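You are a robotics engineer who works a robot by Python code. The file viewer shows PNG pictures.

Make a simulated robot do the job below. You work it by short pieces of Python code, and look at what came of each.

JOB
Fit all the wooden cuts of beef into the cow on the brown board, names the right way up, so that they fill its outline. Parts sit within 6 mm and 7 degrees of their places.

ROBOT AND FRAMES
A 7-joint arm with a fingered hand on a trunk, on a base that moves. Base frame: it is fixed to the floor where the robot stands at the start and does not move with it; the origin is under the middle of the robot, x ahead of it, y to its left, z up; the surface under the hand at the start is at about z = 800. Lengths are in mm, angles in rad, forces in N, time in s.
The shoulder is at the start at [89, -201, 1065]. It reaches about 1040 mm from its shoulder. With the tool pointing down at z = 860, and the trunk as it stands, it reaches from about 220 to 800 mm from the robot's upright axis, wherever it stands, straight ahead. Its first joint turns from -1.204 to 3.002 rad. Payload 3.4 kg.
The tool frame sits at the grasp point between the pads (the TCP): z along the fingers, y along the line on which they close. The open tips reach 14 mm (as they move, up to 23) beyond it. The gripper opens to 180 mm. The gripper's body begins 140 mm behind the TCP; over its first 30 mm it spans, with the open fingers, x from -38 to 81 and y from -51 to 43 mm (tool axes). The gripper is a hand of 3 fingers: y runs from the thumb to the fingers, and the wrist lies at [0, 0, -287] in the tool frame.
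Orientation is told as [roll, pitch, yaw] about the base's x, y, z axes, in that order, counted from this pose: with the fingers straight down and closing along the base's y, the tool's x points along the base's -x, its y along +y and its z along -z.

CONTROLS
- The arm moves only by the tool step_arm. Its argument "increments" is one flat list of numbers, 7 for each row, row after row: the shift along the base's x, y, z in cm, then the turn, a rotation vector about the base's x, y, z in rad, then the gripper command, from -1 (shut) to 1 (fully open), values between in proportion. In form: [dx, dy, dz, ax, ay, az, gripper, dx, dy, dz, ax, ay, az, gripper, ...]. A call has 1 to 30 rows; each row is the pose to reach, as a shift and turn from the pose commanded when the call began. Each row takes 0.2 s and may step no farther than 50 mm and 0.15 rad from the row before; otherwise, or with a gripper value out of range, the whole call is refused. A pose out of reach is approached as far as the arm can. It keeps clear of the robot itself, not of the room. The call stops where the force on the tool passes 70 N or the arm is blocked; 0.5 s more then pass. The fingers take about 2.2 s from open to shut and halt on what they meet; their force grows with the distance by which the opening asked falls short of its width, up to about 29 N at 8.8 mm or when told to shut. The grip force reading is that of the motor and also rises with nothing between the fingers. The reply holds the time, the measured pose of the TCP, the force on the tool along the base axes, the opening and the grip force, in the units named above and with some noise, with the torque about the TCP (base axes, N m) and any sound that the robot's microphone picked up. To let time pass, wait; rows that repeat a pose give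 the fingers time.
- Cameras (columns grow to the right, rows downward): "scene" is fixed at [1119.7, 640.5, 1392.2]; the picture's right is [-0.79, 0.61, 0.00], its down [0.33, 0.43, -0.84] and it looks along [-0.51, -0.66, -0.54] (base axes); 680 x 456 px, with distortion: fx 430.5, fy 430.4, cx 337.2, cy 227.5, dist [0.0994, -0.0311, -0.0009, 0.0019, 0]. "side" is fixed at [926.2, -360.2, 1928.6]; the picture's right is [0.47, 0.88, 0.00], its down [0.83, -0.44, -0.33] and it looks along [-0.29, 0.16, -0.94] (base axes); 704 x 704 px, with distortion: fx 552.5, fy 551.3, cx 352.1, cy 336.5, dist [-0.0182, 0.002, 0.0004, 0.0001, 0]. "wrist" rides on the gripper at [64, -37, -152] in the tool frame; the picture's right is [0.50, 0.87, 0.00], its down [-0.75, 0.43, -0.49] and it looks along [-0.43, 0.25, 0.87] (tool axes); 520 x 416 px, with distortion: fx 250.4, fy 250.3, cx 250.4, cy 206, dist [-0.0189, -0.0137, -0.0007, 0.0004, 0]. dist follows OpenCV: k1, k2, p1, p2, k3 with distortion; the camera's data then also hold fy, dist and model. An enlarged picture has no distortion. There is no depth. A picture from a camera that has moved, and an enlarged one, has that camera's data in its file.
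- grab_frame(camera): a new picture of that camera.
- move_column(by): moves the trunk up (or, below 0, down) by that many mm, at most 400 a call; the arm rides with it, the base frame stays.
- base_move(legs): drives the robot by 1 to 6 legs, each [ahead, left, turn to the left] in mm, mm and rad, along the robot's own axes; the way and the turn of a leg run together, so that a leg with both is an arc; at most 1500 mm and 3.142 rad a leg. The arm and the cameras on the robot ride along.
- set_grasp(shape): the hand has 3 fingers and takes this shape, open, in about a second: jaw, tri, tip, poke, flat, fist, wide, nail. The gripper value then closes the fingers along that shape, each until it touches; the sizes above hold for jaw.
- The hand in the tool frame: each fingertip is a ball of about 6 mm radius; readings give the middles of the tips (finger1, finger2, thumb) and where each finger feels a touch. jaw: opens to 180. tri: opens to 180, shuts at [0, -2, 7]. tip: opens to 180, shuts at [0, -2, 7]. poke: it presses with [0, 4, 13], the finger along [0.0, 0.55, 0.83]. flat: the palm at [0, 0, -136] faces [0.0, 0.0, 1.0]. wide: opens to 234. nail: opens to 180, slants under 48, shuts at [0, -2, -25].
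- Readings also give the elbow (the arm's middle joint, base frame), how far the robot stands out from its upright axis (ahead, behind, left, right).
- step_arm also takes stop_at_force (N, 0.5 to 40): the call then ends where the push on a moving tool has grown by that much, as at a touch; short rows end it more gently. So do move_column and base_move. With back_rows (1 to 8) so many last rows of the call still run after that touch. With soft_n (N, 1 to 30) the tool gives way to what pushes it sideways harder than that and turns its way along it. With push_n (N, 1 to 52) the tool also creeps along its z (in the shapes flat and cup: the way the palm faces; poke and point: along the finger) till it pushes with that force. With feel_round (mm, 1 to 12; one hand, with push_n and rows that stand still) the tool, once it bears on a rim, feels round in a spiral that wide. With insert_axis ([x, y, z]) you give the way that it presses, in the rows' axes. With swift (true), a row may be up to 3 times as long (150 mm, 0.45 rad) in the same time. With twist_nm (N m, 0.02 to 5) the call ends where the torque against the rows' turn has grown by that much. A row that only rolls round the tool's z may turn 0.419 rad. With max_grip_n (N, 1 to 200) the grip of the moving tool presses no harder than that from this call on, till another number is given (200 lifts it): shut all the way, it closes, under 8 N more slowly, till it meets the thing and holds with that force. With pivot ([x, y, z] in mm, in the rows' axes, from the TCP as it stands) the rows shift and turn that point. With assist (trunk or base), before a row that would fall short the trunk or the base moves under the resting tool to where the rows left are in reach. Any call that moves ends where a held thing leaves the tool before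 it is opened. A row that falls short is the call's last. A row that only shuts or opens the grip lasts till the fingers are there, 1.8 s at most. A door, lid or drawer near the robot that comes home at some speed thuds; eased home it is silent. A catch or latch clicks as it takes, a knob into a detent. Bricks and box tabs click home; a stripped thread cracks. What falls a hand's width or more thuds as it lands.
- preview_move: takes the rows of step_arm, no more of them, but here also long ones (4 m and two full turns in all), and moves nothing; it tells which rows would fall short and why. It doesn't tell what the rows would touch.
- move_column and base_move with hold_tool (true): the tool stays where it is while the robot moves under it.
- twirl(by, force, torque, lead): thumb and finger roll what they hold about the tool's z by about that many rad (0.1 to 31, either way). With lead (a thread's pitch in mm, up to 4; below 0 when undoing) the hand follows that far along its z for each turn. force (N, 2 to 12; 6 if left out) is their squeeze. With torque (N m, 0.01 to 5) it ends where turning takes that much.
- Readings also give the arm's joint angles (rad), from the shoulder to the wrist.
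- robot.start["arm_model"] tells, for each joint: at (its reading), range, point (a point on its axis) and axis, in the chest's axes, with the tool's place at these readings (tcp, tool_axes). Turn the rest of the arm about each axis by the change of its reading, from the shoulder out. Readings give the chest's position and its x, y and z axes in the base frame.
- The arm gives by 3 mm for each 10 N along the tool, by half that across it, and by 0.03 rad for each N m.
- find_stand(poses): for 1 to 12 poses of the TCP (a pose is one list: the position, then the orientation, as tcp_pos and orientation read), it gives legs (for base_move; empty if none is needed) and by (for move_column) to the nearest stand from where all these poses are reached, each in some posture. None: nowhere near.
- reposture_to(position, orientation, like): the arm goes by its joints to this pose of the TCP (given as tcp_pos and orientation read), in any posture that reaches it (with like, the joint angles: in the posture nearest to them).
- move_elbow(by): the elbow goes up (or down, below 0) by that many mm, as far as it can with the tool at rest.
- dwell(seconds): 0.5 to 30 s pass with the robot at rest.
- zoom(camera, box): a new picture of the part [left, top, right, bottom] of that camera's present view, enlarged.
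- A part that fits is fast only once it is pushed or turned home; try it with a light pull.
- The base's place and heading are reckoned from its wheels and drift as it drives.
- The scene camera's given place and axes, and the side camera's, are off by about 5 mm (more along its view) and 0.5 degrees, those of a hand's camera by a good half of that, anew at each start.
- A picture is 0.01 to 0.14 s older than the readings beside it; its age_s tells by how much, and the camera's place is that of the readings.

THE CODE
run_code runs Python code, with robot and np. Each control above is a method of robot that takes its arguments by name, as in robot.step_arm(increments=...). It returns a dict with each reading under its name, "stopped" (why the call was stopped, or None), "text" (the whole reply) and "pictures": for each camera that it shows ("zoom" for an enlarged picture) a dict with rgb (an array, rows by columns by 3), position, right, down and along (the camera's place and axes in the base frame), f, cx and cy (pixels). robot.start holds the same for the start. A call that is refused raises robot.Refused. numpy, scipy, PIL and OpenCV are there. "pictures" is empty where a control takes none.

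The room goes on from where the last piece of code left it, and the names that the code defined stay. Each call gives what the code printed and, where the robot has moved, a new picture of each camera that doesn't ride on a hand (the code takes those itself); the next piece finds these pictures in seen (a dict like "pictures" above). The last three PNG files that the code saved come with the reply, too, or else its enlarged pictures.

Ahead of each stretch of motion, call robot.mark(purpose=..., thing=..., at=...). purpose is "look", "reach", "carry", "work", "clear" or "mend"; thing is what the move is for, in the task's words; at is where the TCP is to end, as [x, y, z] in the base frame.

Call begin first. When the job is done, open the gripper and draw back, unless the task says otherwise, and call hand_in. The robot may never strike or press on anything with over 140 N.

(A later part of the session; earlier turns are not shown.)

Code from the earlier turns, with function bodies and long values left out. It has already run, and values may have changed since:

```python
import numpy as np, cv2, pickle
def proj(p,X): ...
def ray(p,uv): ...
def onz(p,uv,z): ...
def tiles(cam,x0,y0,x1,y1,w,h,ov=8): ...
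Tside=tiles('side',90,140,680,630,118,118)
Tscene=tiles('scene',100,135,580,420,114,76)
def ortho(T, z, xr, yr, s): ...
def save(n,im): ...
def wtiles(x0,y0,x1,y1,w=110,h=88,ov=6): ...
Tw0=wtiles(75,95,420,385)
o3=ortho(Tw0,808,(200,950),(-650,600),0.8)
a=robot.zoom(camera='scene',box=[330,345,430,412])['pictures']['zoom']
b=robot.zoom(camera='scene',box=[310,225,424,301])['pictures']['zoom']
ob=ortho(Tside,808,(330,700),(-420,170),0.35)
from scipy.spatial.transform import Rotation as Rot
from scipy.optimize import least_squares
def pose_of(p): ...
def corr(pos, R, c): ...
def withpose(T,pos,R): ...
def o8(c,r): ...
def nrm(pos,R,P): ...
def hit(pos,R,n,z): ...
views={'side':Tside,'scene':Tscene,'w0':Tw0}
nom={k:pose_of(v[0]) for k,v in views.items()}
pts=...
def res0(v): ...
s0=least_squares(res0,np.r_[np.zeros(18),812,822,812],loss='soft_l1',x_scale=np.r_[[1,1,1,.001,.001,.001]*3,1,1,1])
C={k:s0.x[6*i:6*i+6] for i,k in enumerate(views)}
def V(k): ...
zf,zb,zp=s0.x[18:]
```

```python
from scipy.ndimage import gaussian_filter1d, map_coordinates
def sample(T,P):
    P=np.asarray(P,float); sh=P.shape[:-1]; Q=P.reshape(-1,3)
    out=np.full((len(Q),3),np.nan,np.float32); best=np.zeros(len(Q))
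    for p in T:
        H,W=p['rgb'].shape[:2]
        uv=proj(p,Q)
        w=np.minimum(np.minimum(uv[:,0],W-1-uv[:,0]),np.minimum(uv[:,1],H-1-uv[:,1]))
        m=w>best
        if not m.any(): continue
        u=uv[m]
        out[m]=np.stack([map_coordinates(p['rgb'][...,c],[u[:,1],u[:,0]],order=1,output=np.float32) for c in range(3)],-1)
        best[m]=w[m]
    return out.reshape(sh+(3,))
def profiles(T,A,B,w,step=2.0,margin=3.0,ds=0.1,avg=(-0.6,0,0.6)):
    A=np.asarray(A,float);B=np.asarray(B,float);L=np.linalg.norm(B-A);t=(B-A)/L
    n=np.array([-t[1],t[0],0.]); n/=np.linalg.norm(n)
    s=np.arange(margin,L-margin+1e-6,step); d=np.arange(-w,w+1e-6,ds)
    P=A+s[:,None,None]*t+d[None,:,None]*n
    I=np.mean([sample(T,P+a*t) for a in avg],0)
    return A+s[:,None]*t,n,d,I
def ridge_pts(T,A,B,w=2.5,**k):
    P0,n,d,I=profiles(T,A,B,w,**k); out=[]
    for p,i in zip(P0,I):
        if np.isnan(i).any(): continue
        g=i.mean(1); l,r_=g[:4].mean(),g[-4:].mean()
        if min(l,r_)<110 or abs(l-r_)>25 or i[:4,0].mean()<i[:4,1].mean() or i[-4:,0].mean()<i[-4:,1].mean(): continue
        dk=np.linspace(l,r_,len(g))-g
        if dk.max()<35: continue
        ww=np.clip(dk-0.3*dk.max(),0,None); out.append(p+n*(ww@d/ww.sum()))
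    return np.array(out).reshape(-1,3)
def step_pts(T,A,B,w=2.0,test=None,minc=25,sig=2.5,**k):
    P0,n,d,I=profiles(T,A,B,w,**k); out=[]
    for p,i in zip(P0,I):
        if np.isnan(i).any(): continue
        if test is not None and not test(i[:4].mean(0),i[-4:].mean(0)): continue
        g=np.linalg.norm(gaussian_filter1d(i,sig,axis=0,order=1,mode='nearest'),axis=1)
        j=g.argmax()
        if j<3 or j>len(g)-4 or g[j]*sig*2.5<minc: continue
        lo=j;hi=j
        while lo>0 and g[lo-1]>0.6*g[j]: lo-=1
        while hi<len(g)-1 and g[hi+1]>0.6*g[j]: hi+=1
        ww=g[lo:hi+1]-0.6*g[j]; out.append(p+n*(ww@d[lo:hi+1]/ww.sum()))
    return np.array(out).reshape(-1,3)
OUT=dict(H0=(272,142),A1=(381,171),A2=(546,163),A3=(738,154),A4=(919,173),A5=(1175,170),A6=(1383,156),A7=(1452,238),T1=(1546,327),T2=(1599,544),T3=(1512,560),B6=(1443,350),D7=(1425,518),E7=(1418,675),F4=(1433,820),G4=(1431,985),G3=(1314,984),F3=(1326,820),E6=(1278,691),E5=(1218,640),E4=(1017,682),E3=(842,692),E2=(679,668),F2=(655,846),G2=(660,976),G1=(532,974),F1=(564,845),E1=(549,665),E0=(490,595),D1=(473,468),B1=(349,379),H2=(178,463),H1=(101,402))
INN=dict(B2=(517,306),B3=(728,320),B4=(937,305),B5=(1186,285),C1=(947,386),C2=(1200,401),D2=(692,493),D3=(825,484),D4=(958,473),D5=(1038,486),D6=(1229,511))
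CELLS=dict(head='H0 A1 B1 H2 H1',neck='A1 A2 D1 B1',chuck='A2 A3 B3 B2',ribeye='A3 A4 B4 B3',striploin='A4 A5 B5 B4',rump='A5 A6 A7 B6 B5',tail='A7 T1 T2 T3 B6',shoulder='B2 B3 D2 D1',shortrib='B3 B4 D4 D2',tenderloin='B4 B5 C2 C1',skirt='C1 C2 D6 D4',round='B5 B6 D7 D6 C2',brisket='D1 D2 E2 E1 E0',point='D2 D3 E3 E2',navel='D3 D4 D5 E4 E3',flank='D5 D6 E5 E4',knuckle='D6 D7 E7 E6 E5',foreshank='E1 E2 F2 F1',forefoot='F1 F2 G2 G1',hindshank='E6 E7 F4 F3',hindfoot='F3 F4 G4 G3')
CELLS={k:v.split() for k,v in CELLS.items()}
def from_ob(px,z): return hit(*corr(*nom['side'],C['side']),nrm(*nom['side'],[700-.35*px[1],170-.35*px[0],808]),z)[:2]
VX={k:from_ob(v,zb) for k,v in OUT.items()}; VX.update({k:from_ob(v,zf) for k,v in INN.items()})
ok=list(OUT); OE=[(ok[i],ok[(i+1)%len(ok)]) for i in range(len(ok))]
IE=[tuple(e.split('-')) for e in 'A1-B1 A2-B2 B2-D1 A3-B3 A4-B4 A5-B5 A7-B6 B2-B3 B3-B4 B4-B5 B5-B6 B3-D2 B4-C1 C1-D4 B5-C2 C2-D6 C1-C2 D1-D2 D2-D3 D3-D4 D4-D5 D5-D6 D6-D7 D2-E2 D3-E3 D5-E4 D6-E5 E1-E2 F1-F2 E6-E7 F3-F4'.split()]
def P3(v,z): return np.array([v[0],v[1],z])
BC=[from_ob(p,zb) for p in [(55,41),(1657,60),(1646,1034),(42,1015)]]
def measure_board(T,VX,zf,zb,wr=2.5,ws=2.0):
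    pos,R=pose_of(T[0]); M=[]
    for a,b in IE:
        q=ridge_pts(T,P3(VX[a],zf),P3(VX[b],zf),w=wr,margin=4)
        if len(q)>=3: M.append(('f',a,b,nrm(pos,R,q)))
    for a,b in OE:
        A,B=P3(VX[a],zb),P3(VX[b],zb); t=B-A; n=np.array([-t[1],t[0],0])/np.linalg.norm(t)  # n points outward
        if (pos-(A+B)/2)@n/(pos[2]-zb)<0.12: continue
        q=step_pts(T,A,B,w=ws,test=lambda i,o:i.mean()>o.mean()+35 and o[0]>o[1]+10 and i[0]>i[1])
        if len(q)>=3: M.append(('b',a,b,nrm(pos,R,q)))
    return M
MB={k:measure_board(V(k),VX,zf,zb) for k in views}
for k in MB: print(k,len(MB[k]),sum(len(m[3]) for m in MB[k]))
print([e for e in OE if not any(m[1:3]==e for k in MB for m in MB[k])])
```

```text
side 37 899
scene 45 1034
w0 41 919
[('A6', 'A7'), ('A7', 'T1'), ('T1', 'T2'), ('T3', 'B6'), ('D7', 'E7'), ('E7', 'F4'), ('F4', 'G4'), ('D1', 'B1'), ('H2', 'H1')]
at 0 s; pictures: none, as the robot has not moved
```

```python
def measure_board(T,VX,zf,zb,wr=2.5,ws=2.0,minsl=0.0):
    pos,R=pose_of(T[0]); M=[]
    for a,b in IE:
        q=ridge_pts(T,P3(VX[a],zf),P3(VX[b],zf),w=wr,margin=4)
        if len(q)>=3: M.append(('f',a,b,nrm(pos,R,q)))
    for a,b in OE:
        A,B=P3(VX[a],zb),P3(VX[b],zb); t=B-A; n=np.array([-t[1],t[0],0])/np.linalg.norm(t)
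        sl=(pos-(A+B)/2)@n/(pos[2]-zb)
        if sl>0.07:
            q=step_pts(T,A,B,w=ws,test=lambda i,o:i.mean()>o.mean()+25 and o[0]>o[1]+10 and i[0]>i[1])
        elif sl<-0.4:
            q=step_pts(T,A,B,w=min(ws,1.5),test=lambda i,o:o[0]>o[1]+8 and i[0]>i[1]+5 and i.mean()<170,minc=15)
        else: continue
        if len(q)>=3: M.append(('b',a,b,nrm(pos,R,q)))
    return M
def measure_rect(T,BC,zb):
    pos,R=pose_of(T[0]); M=[]
    for i in range(4):
        A,B=P3(BC[i],zb),P3(BC[(i+1)%4],zb); t=B-A; n=np.array([-t[1],t[0],0])/np.linalg.norm(t)
        if (pos-(A+B)/2)@n/(pos[2]-zb)>-0.05: continue
        q=step_pts(T,A,B,w=2.5,step=6,test=lambda i,o:i[0]>i[2]+25 and abs(o[0]-o[2])<22,minc=20)
        if len(q)>=3: M.append(('b','R%d'%i,'R%d'%((i+1)%4),nrm(pos,R,q)))
    return M
for i in range(4): VX['R%d'%i]=BC[i]
names=list(VX)
def linedist(Q,A,B):
    t=(B-A)/np.linalg.norm(B-A); return (Q[:,:2]-A)@np.array([-t[1],t[0]])
def res1(v,MB,VX0,detail=False):
    r=[]; zs=dict(zip('fb',v[18:20])); X=dict(zip(names,v[21:].reshape(-1,2))); D={}
    r.append(res0(v[:21])[:18]); r.append(res0(v[:21])[18:]*0.4)
    for i,k in enumerate(views):
        ps=corr(*nom[k],v[6*i:6*i+6])
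        for lv,a,b,n in MB[k]:
            d=linedist(hit(*ps,n,zs[lv]),X[a],X[b]); r.append(d/0.3); D[k,a,b]=d
    r.append((v[21:]-np.array([VX0[n] for n in names]).ravel())/5)
    return D if detail else np.concatenate(r)
for it in range(2):
    MB={k:measure_board(V(k),VX,zf,zb)+measure_rect(V(k),[VX['R%d'%i] for i in range(4)],zb) for k in views}
    x0=np.r_[np.concatenate([C[k] for k in views]),zf,zb,zp,np.array([VX[n] for n in names]).ravel()]
    s1=least_squares(res1,x0,args=(MB,dict(VX)),loss='soft_l1',x_scale=np.r_[[1,1,1,.001,.001,.001]*3,np.ones(len(x0)-18)],max_nfev=15)
    C={k:s1.x[6*i:6*i+6] for i,k in enumerate(views)}; zf,zb,zp=s1.x[18:21]; VX=dict(zip(names,s1.x[21:].reshape(-1,2)))
    print(s1.x[:18].reshape(3,6),s1.x[18:21])
D=res1(s1.x,MB,VX,True)
for k in views:
    d=np.concatenate([v for kk,v in D.items() if kk[0]==k]); print(k,len(d),np.std(d),np.median(abs(d)))
print({k:(round(float(np.median(v)),2),round(float(v.std()),2),len(v)) for k,v in D.items() if abs(np.median(v))>0.25 or v.std()>0.4})
print([e for e in OE if not any(m[1:3]==e for k in MB for m in MB[k])])
print([np.linalg.norm(VX['R%d'%i]-VX['R%d'%((i+1)%4)]) for i in range(4)],[VX['R%d'%i] for i in range(4)])
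def overlay(im,xr,yr,s,polys,col=(0,255,0),closed=True):
    for P in polys:
        q=np.array([[(yr[1]-p[1])/s,(xr[1]-p[0])/s] for p in P])
        cv2.polylines(im,[np.round(q*16).astype(np.int32)],closed,col,1,cv2.LINE_AA,4)
    return im
im=ortho(V('side'),zb,(330,700),(-420,170),0.35)
save('ob.png',overlay(im,(330,700),(-420,170),0.35,[[VX[k] for k in ok],[VX['R%d'%i] for i in range(4)]]))
```

```text
[[ 2.921  1.647  3.564 -0.    -0.    -0.004]
 [-0.331 -4.285  1.297  0.006  0.002  0.003]
 [-0.448  1.207  0.268 -0.003 -0.003  0.002]] [819.536 829.54  814.231]
[[ 2.706  1.268  4.999  0.     0.    -0.004]
 [ 0.031 -5.519  2.949  0.006  0.002  0.003]
 [-0.242  2.036  0.316 -0.003 -0.003  0.001]] [820.796 830.78  815.503]
side 1157 0.12710130487024224 0.06048029335497266
scene 1545 0.13411292494336877 0.0660167918104164
w0 1234 0.10158346835839079 0.058412247335834486
{('side', 'A7', 'T1'): (-0.36, 0.05, 9), ('side', 'E3', 'E2'): (-0.73, 0.25, 8), ('side', 'F2', 'G2'): (-0.32, 0.01, 6), ('scene', 'T3', 'B6'): (0.03, 0.88, 5), ('scene', 'E6', 'E5'): (0.3, 0.23, 10), ('scene', 'F2', 'G2'): (0.33, 0.09, 19)}
[]
[np.float64(545.9706799285542), np.float64(332.6665000891819), np.float64(545.6199283859136), np.float64(332.02865819292305)] [array([690.397, 141.479]), array([ 687.264, -404.482]), array([ 354.61 , -401.622]), array([358.378, 143.985])]
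at 0 s; pictures: ob.png
```

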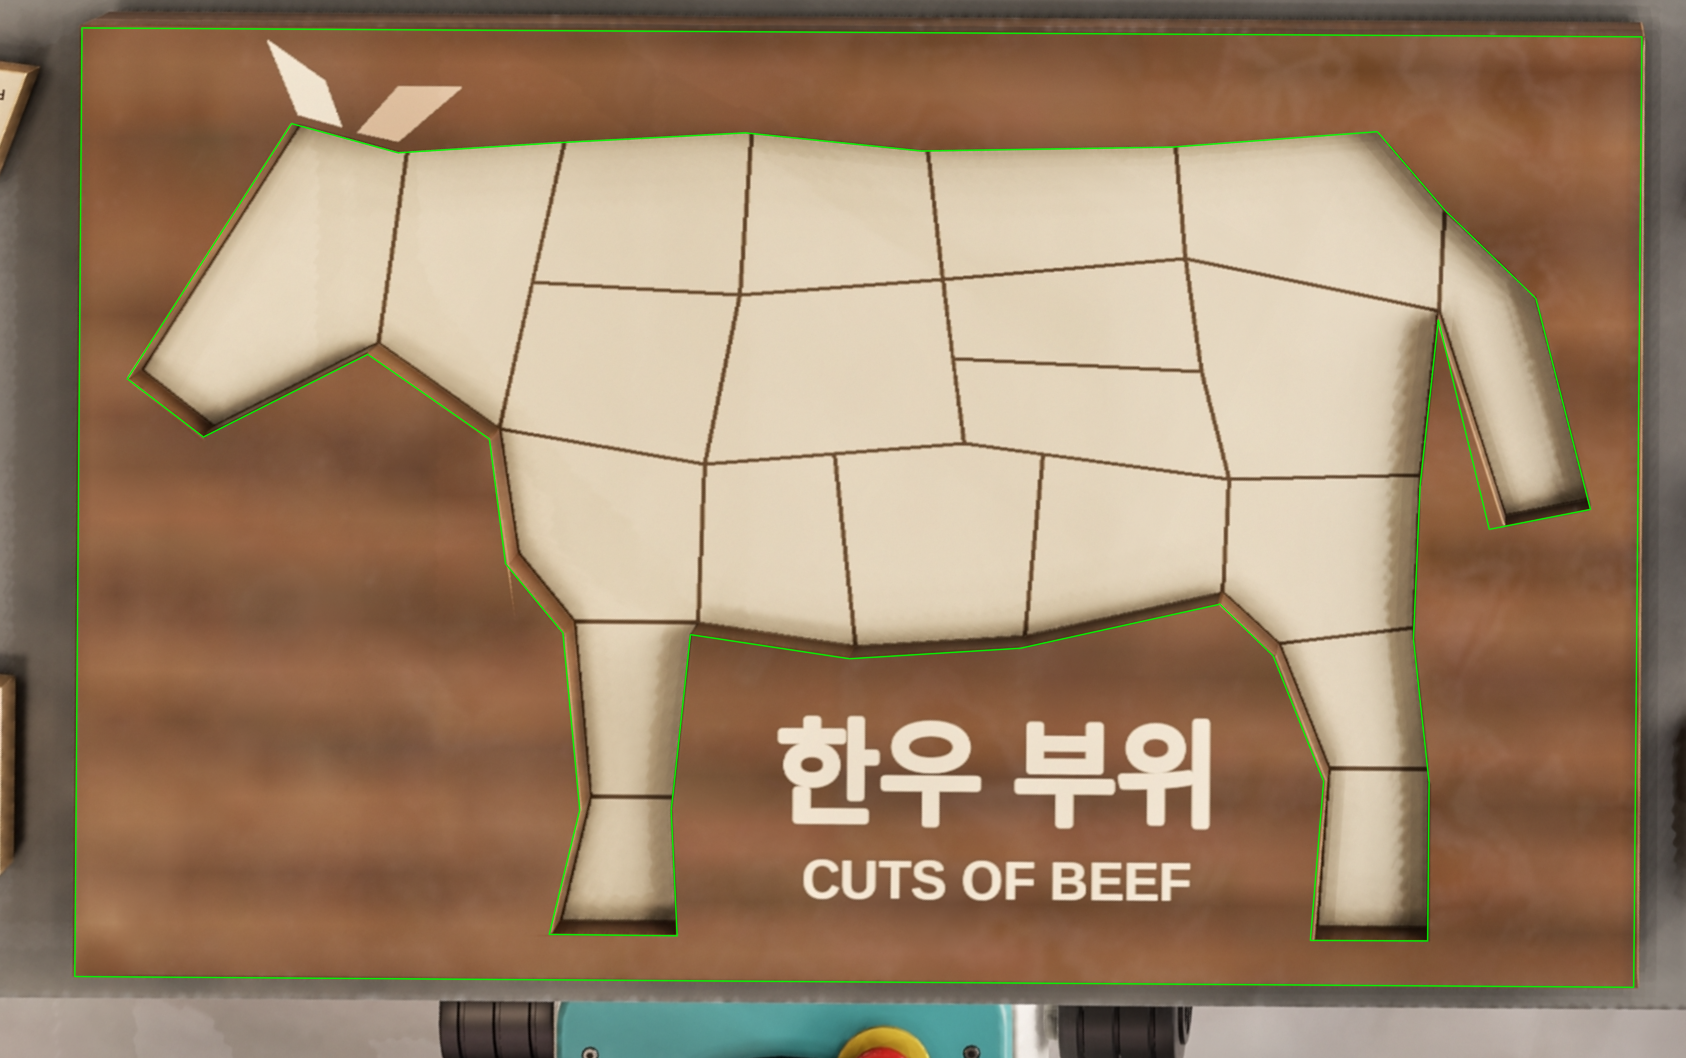

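```python
# tail's inner edge from the foot of the wall (side view)
VX['T3']=from_ob(OUT['T3'],zb)
q=step_pts(V('side'),P3(VX['T3'],zf),P3(VX['B6'],zf),w=3,margin=8,test=lambda i,o:i.mean()>o.mean()+30)
t=q[-1]-q[0]; t/=np.linalg.norm(t); print(len(q),linedist(q,VX['T3'],VX['B6']))
for e in [('H1','H0'),('E0','D1'),('F1','E1'),('E3','E2'),('E5','E4'),('G3','F3'),('D1','B1')]:
    q=step_pts(V('side'),P3(VX[e[0]],zf),P3(VX[e[1]],zf),w=2,margin=6,test=lambda i,o:i.mean()>o.mean()+30)
    print(e,np.median(linedist(q,VX[e[0]],VX[e[1]])))
INIT=dict(hindshank=('E6',(505,103),'E7',(448,88)),rump=('A5',(309,256),'B6',(402,154)),brisket=('D1',(496,157),'D2',(562,218)),striploin=('A4',(618,166),'A5',(727,164)),
flank=('D5',(801,141),'E5',(804,43)),foreshank=('E1',(977,222),'F2',(920,155)),ribeye=('A3',(1110,122),'B4',(1005,104)),hindfoot=('F3',(1050,199),'G4',(1073,278)),point=('D2',(1164,129),'E3',(1258,87)),
tail=('A7',(1341,159),'T2',(1291,25)),round=('B5',(1504,150),'D7',(1385,220)),head=('H0',(1347,292),'H1',(1297,413)),tenderloin=('B4',(1563,353),'C2',(1446,382)),chuck=('A2',(1299,548),'B3',(1401,559)),
shoulder=('B2',(1481,667),'D2',(1504,560)),navel=('D3',(1374,645),'E4',(1289,723)),skirt=('C1',(316,367),'D6',(446,392)),forefoot=('F1',(516,403),'G2',(484,345)),shortrib=('B3',(346,485),'D4',(330,602)),neck=('A1',(278,714),'D1',(404,677)),knuckle=('D6',(524,625),'E7',(457,707)))
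def cen(P):
    P=np.asarray(P); Q=np.roll(P,-1,0); c=P[:,0]*Q[:,1]-Q[:,0]*P[:,1]; return ((P+Q)*c[:,None]).sum(0)/(3*c.sum())
def inset(P,g):
    P=np.asarray(P); n=len(P); g=np.broadcast_to(g,n); L=[]
    for i in range(n):
        t=P[(i+1)%n]-P[i]; t=t/np.linalg.norm(t); m=np.array([-t[1],t[0]]); L.append((m,m@P[i]-g[i]))
    return np.array([np.linalg.solve(np.array([L[i-1][0],L[i][0]]),[L[i-1][1],L[i][1]]) for i in range(n)])
def R2(a): return np.array([[np.cos(a),-np.sin(a)],[np.sin(a),np.cos(a)]])
def cellpoly(k): return np.array([VX[v] for v in CELLS[k]])
def shape(k,g): P=cellpoly(k); return inset(P,g)-cen(P)
def placed(k,p,g): return shape(k,g)@R2(p[2]).T+p[:2]
PP={}
for k,(a,pa,b,pb) in INIT.items():
    f=lambda px: hit(*corr(*nom['side'],C['side']),nrm(*nom['side'],o8(*px)),zp)[:2]
    S=shape(k,1.0); sa,sb=S[CELLS[k].index(a)],S[CELLS[k].index(b)]; A,B=f(pa),f(pb)
    an=np.arctan2(*(B-A)[::-1])-np.arctan2(*(sb-sa)[::-1]); an=(an+np.pi)%(2*np.pi)-np.pi
    PP[k]=np.r_[(A+B)/2-R2(an)@(sa+sb)/2,an]
    print(k,PP[k][:2],round(np.degrees(an)),round(np.linalg.norm(B-A),1),round(np.linalg.norm(sb-sa),1))
def montage(ims,n):
    while len(ims)%n: ims.append(np.zeros_like(ims[0]))
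    return np.vstack([np.hstack(ims[i:i+n]) for i in range(0,len(ims),n)])
def near(T,P,r=70):
    out=[]
    for p in T:
        H,W=p['rgb'].shape[:2]; uv=proj(p,np.array(P)+np.array([[r,r,0],[-r,r,0],[r,-r,0],[-r,-r,0]]))
        if uv[:,0].max()>0 and uv[:,0].min()<W and uv[:,1].max()>0 and uv[:,1].min()<H: out.append(p)
    return out
def pview(T,k,p,z,g=1.0,r=62,s=0.4):
    xr=(p[0]-r,p[0]+r); yr=(p[1]-r,p[1]+r); n=int(2*r/s)
    im=np.ascontiguousarray(ortho(near(T,[p[0],p[1],z],r),z,xr,yr,s)[:n,:n])
    return overlay(im,xr,yr,s,[placed(k,p,g)])
save('m.png',montage([pview(V('side'),k,PP[k],zp) for k in PP],6))
```

```text
30 [-0.498 -0.505 -0.453 -0.535 -0.547 -0.551 -0.544 -0.564 -0.601  0.33   0.294  0.321 -0.604 -0.625 -0.633  0.29  -0.695 -0.719  0.23   0.275 -0.707 -0.75
 -0.727 -0.657 -0.693 -0.722 -0.715 -0.689 -0.799 -0.745]
('H1', 'H0') -1.3414061645714557
('E0', 'D1') -1.3519451406420198
numpy/_core/fromnumeric.py:3860: RuntimeWarning: Mean of empty slice.
  return _methods._mean(a, axis=axis, dtype=dtype,
numpy/_core/_methods.py:144: RuntimeWarning: invalid value encountered in scalar divide
  ret = ret.dtype.type(ret / rcount)
('F1', 'E1') nan
('E3', 'E2') -0.6356038082039981
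('E5', 'E4') -0.5619545080044721
('G3', 'F3') nan
('D1', 'B1') -1.0907558202949272
hindshank [895.228 214.019] 159 46.7 47.1
rump [789.936 316.293] 80 109.3 108.3
brisket [776.467 188.194] -33 71.2 71.6
striploin [797.626  59.631] 0 86.3 85.6
flank [877.925 -48.746] 126 77.6 77.4
foreshank [ 799.286 -154.753] -170 69.6 70.1
ribeye [ 866.359 -244.927] -151 84.3 83.5
hindfoot [ 762.015 -245.926] -16 65.1 64.0
point [ 864.925 -362.673] 75 81.4 80.8
tail [ 885.924 -451.796] 175 113.1 112.7
round [ 803.992 -545.887] -107 109.2 109.9
head [ 665.972 -478.468] 11 103.5 104.6
tenderloin [ 658.148 -597.691] -147 95.3 94.4
chuck [ 514.654 -474.588] 36 81.1 80.7
shoulder [ 467.032 -587.116] 124 86.5 85.7
navel [ 407.764 -463.016] -93 91.2 90.5
skirt [650.014 291.1  ] 12 104.9 103.4
forefoot [653.787 193.592] 172 52.4 53.0
shortrib [522.136 328.19 ] -64 93.4 92.4
neck [403.222 330.024] 89 104.0 102.1
knuckle [421.47  203.769] -91 83.8 81.1
at 0 s; pictures: m.png
```

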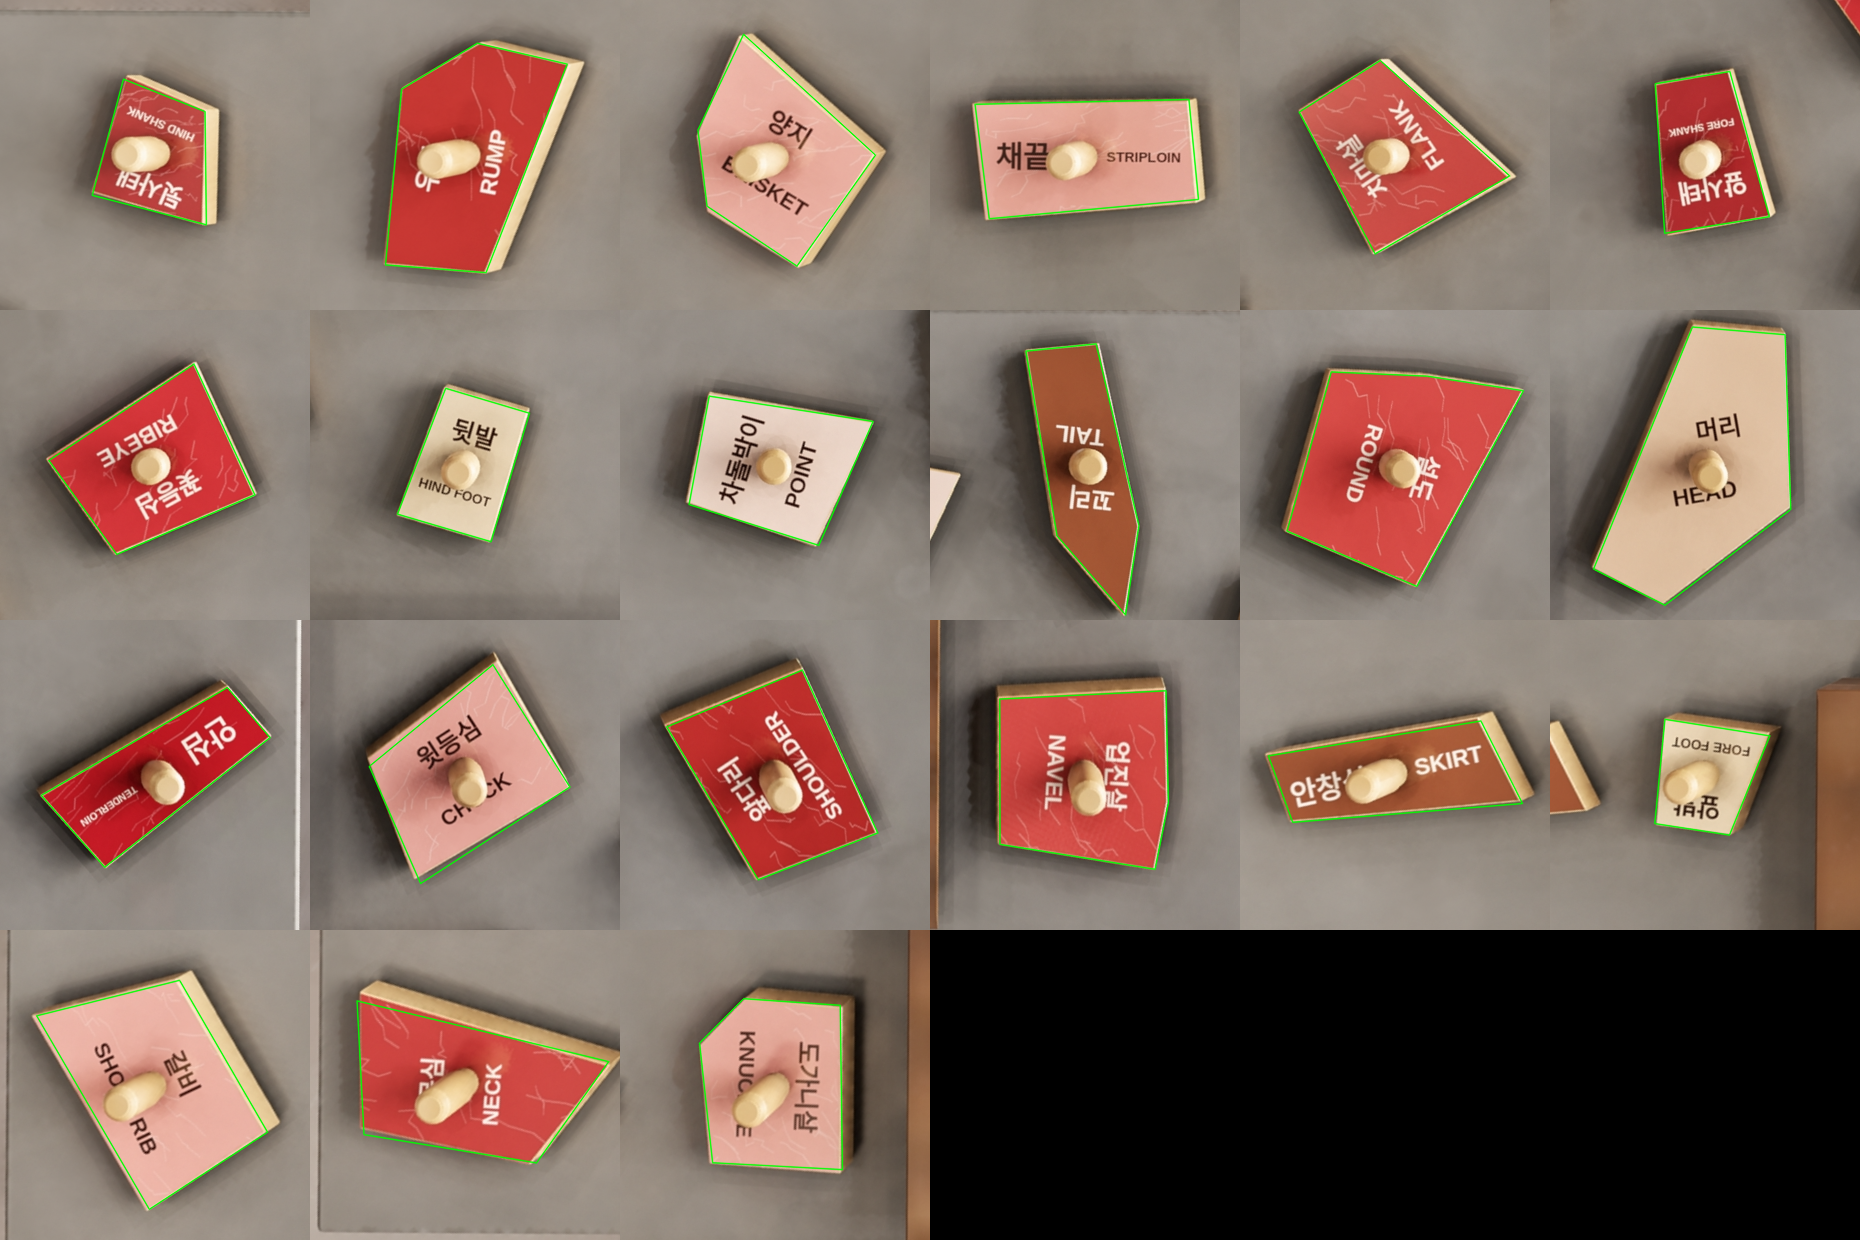

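```python
def sat(c): return (c.max()-c.min())/max(c.max(),1)
def measure_piece(T,k,p,z,g=0.9,w=2.0,step=2.0):
    pos,R=pose_of(T[0]); S=placed(k,p,g); M=[]; T=near(T,[p[0],p[1],z])
    if not T: return M
    for i in range(len(S)):
        A,B=P3(S[i],z),P3(S[(i+1)%len(S)],z); t=B-A; n=np.array([-t[1],t[0],0])/np.linalg.norm(t)
        sl=(pos-(A+B)/2)@n/(pos[2]-z)
        P0,n,d,I=profiles(T,A,B,w,step=step,margin=4)
        out=[]
        for p0,c in zip(P0,I):
            if np.isnan(c).any(): continue
            o=c[-3:].mean(0); inn=c[:3].mean(0)
            if sl<-0.03:   # the table is seen right behind the edge: outermost strong step
                if sat(o)>0.22 or o[1]>o[0]+4 or inn[0]<inn[1]: continue
                e=np.linalg.norm(c-o,axis=1)
                if e.max()<45: continue
                j=np.where(e>22)[0].max()
                if j<8 or j>len(e)-5: continue
                lev=e[max(0,j-7):j+1].max()/2
                if lev<20: continue
                jj=np.where(e>lev)[0].max()
                out.append(p0+n*(d[jj]+0.1*(e[jj]-lev)/(e[jj]-e[jj+1])))
        if len(out)>=3: M.append(('o',i,nrm(pos,R,np.array(out))))
    return M
PK=list(PP)
gP=0.9
def res2(v,detail=False):
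    r=[]; D={}; z=v[20]; g=v[21]; X=v[22:].reshape(-1,3)
    S={k:placed(k,X[j],g) for j,k in enumerate(PK)}
    zs=dict(zip('fb',v[18:20]))
    for i,vw in enumerate(views):
        c=v[6*i:6*i+6]; s=(5,0.009) if i<2 else (2.5,0.004); r.append(c[:3]/s[0]); r.append(c[3:]/s[1])
        ps=corr(*nom[vw],c)
        for lv,a,b,n in MB[vw]:
            if (a,b)==('T3','B6'): continue
            r.append(linedist(hit(*ps,n[::3],zs[lv]),VX[a],VX[b])/0.2)
        for k in PK:
            for ty,e,n in MP[vw,k]:
                d=linedist(hit(*ps,n,z),S[k][e],S[k][(e+1)%len(S[k])]); r.append(d/0.4); D[vw,k,e]=d
    r.append((X-np.array([PP[k] for k in PK])).ravel()*np.tile([.3,.3,10],len(PK)))
    return D if detail else np.concatenate(r)
for it in range(2):
    MP={(vw,k):measure_piece(V(vw),k,PP[k],zp,gP,w=3.0 if it==0 else 2.0,step=3) for vw in views for k in PK}
    x0=np.r_[np.concatenate([C[k] for k in views]),zf,zb,zp,gP,np.array([PP[k] for k in PK]).ravel()]
    s2=least_squares(res2,x0,loss='soft_l1',x_scale=np.r_[[1,1,1,.001,.001,.001]*3,1,1,1,.3,[1,1,.02]*len(PK)],max_nfev=12)
    C={k:s2.x[6*i:6*i+6] for i,k in enumerate(views)}; zf,zb,zp,gP=s2.x[18:22]; PP=dict(zip(PK,s2.x[22:].reshape(-1,3)))
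    print(s2.x[:18].reshape(3,6),s2.x[18:22])
D=res2(s2.x,True)
for k in PK:
    print(k,PP[k][:2],round(np.degrees(PP[k][2]),1),[(kk[0][:2],kk[2],round(float(np.median(v)),2)) for kk,v in D.items() if kk[1]==k])
save('m.png',montage([pview(V('side'),k,PP[k],zp,gP) for k in PP],6))
```

```text
[[ 1.351  0.564  4.464 -0.001  0.001 -0.005]
 [ 0.229 -5.763  2.794  0.006  0.001  0.003]
 [-0.911  2.442  0.574 -0.003 -0.001  0.002]] [820.897 830.884 815.393   0.323]
[[ 0.952  1.04   4.563 -0.     0.002 -0.005]
 [ 0.281 -5.799  2.81   0.006  0.001  0.003]
 [-1.117  2.506  0.53  -0.003 -0.001  0.002]] [820.985 830.972 815.595   0.434]
hindshank [895.692 214.414] 158.5 [('si', 0, 0.33), ('si', 1, -0.14), ('sc', 0, -0.3), ('sc', 3, -0.08), ('w0', 1, -0.13)]
rump [790.281 316.512] 79.7 [('si', 0, 0.06), ('si', 1, -0.28), ('si', 4, 0.09), ('sc', 3, 0.04), ('sc', 4, -0.04), ('w0', 0, 0.41), ('w0', 2, 0.34)]
brisket [775.69  188.731] -31.4 [('si', 2, -0.09), ('si', 3, -0.36), ('si', 4, -0.21), ('sc', 0, -0.13), ('sc', 1, -0.15), ('sc', 2, -0.39), ('w0', 3, 0.07)]
striploin [797.264  60.597] -0.2 [('si', 2, 0.03), ('sc', 1, 0.07), ('sc', 2, -0.02), ('w0', 0, 0.21), ('w0', 3, 0.43)]
flank [878.067 -48.595] 124.8 [('si', 0, -0.09), ('si', 1, -0.05), ('sc', 2, -0.05), ('sc', 3, -0.01), ('w0', 0, 0.22)]
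foreshank [ 799.161 -155.303] -168.7 [('si', 0, -0.07), ('si', 1, -0.35), ('sc', 0, 0.14), ('sc', 3, -0.19), ('w0', 2, 0.31)]
ribeye [ 866.614 -244.695] -151.0 [('si', 0, 0.02), ('si', 1, 0.08), ('si', 2, 0.1), ('sc', 0, -0.09), ('sc', 3, -0.11), ('w0', 2, 0.41), ('w0', 3, 0.16)]
hindfoot [ 762.162 -245.637] -15.7 [('si', 2, 0.02), ('si', 3, -0.52), ('sc', 1, -0.67), ('sc', 2, 0.2), ('w0', 0, 0.09), ('w0', 3, -0.23)]
point [ 865.508 -362.139] 73.7 [('si', 2, -0.09), ('si', 3, 0.2), ('w0', 0, -0.35), ('w0', 1, 0.16)]
tail [ 885.799 -452.003] 174.1 [('si', 3, -0.11), ('si', 4, 0.0), ('w0', 3, 0.11)]
round [ 804.391 -545.504] -107.1 [('si', 0, 0.01), ('si', 1, 0.21), ('w0', 2, -0.13), ('w0', 3, 0.36)]
head [ 666.489 -478.135] 10.3 [('si', 1, -0.02), ('si', 3, -0.21), ('sc', 1, -0.02), ('w0', 0, -0.07), ('w0', 1, -0.07), ('w0', 4, -0.66)]
tenderloin [ 658.506 -597.873] -146.3 [('si', 0, -0.01), ('si', 1, -0.01), ('si', 3, -0.09), ('sc', 0, 0.1), ('w0', 2, 0.02)]
chuck [ 516.157 -474.264] 34.2 [('si', 2, 0.42), ('si', 3, 0.06), ('w0', 0, 0.14), ('w0', 1, 0.03)]
shoulder [ 467.615 -586.366] 124.0 [('si', 0, -0.14), ('si', 2, 0.12), ('si', 3, 0.09), ('sc', 2, -0.52), ('sc', 3, -0.02), ('w0', 1, 0.04)]
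navel [ 408.366 -462.351] -93.4 [('si', 0, 0.05), ('si', 2, 0.04), ('sc', 0, -0.03), ('sc', 2, 0.23), ('w0', 1, -0.02), ('w0', 4, 0.18)]
skirt [650.786 292.462] 12.9 [('si', 2, -0.1), ('si', 3, 0.04), ('sc', 1, 0.04), ('sc', 2, 0.08), ('w0', 0, -0.0)]
forefoot [654.081 193.415] 173.4 [('si', 0, -0.1), ('si', 1, -0.18), ('sc', 0, 0.03), ('sc', 3, -0.39), ('w0', 2, -0.12)]
shortrib [521.929 329.726] -63.8 [('si', 2, 0.01), ('sc', 1, -0.01), ('sc', 2, -0.12)]
neck [404.043 330.825] 86.8 [('si', 0, -0.14), ('si', 3, -0.05), ('sc', 2, -0.1), ('sc', 3, 0.13), ('w0', 3, 0.01)]
knuckle [420.899 204.018] -91.9 [('si', 1, -0.13), ('sc', 0, 0.01), ('sc', 1, 0.12)]
at 0 s; pictures: m.png
```

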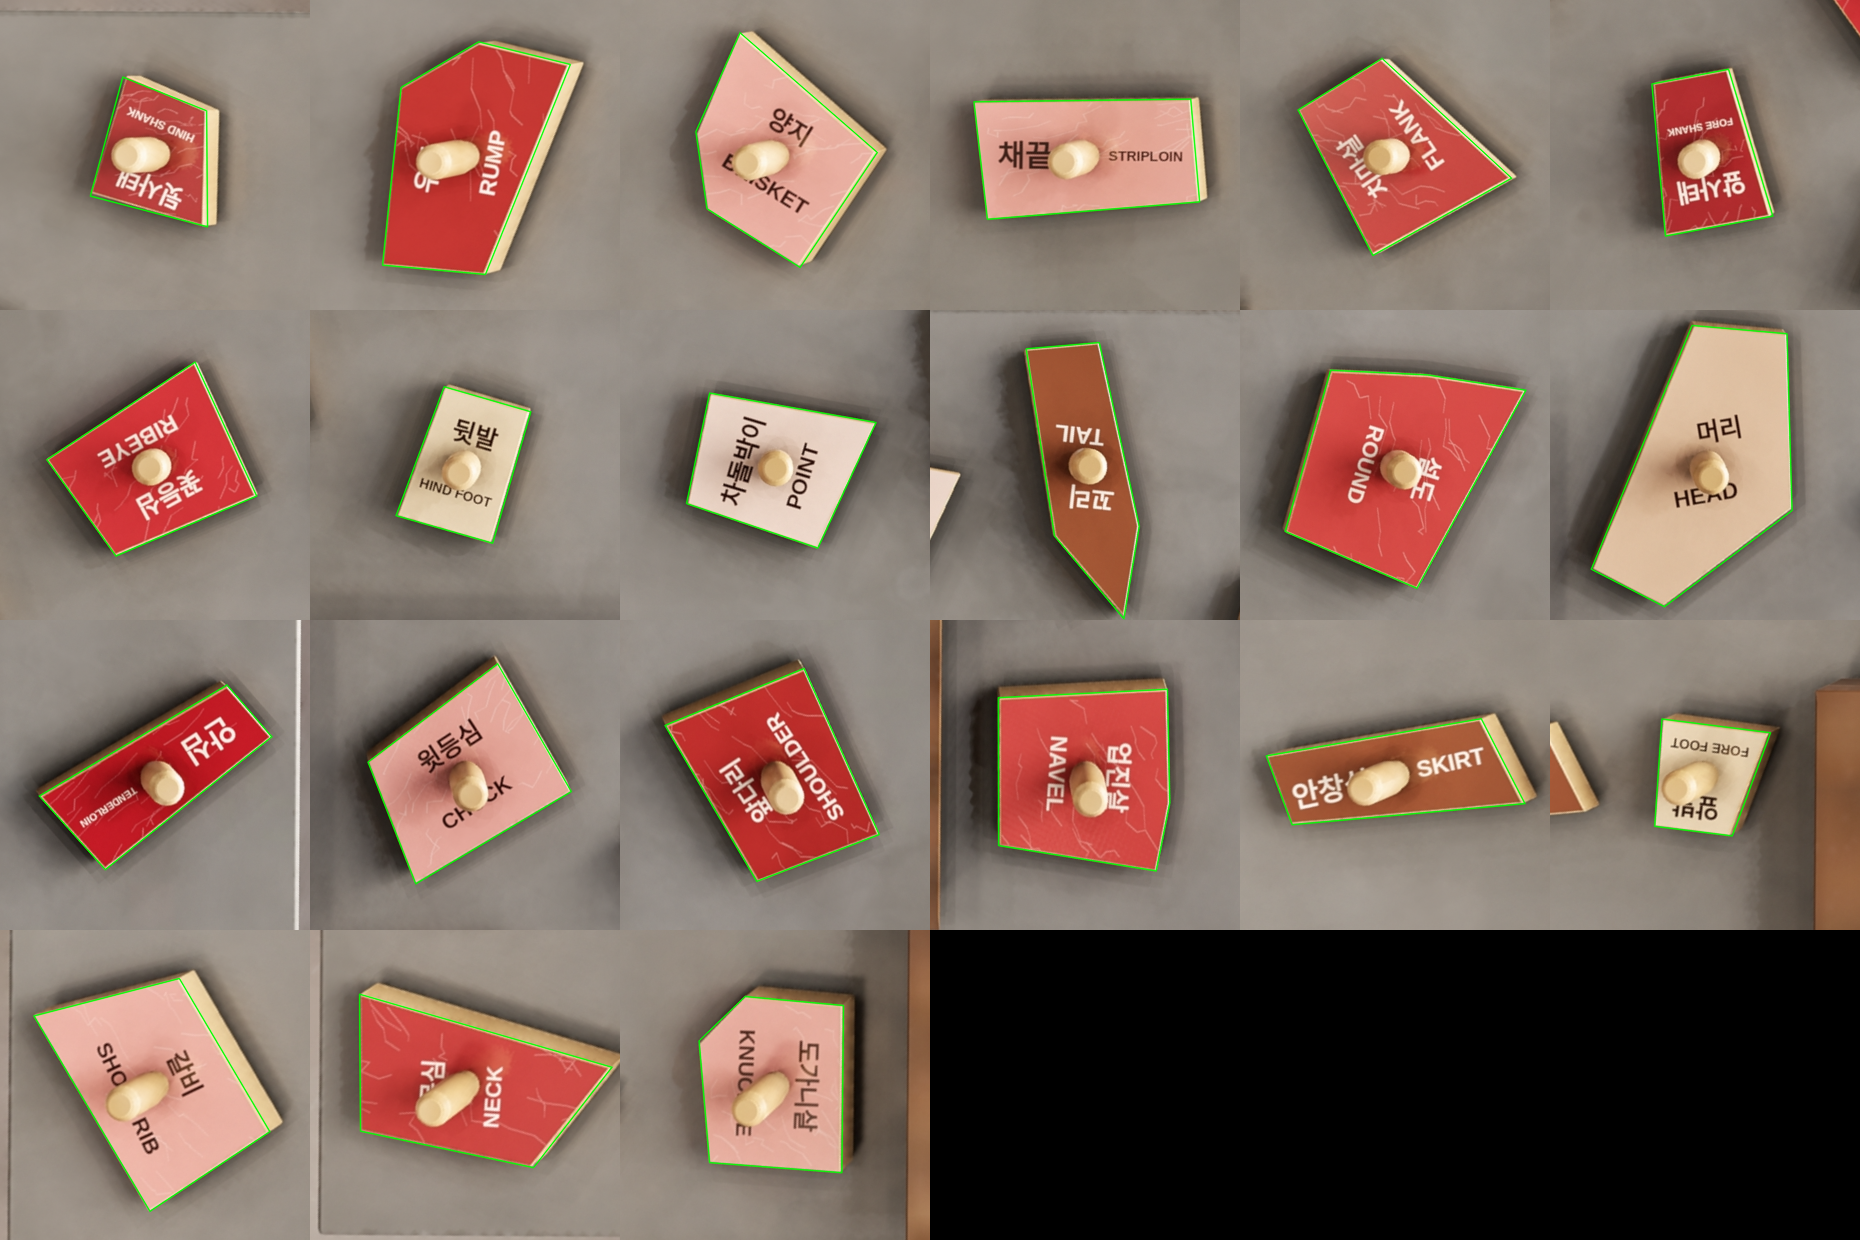

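```python
def persp(T,c,r=25,s=0.15):
    # a view about point c along the line of sight
    pos=T[0]['position']; a=c-pos; a=a/np.linalg.norm(a); u=np.cross(a,[0,0,1.]); u/=np.linalg.norm(u); v=np.cross(a,u)
    g=np.arange(-r,r,s); P=c+g[None,:,None]*u+g[:,None,None]*v
    im=np.nan_to_num(sample(near(T,c,r*2),P)).astype(np.uint8)
    def pr(X):
        d=np.asarray(X)-pos; X=pos+d*(((c-pos)@a)/(d@a))[...,None]; return np.stack([((X-c)@u+r)/s,((X-c)@v+r)/s],-1)
    return np.ascontiguousarray(im),pr
def circ(c,z,r): t=np.linspace(0,2*np.pi,40); return np.stack([c[0]+r*np.cos(t),c[1]+r*np.sin(t),z+0*t],1)
def dl(im,q,col=(0,255,0),closed=True): cv2.polylines(im,[np.round(np.asarray(q)*16).astype(np.int32)],closed,col,1,cv2.LINE_AA,4)
def knobview(vw,k,h=26,r=7.5):
    im,pr=persp(V(vw),P3(PP[k],zp+8),r=24,s=0.16)
    dl(im,pr(circ(PP[k],zp,r))); dl(im,pr(circ(PP[k],zp+h,r-3)),(0,0,255)); dl(im,pr(circ(PP[k],zp+h-3,r)),(0,255,255))
    return im
save('m.png',montage([knobview('scene',k) for k in PK],6))
save('m2.png',montage([knobview('side',k) for k in PK],6))
```

```text
at 0 s; pictures: m.png, m2.png
```

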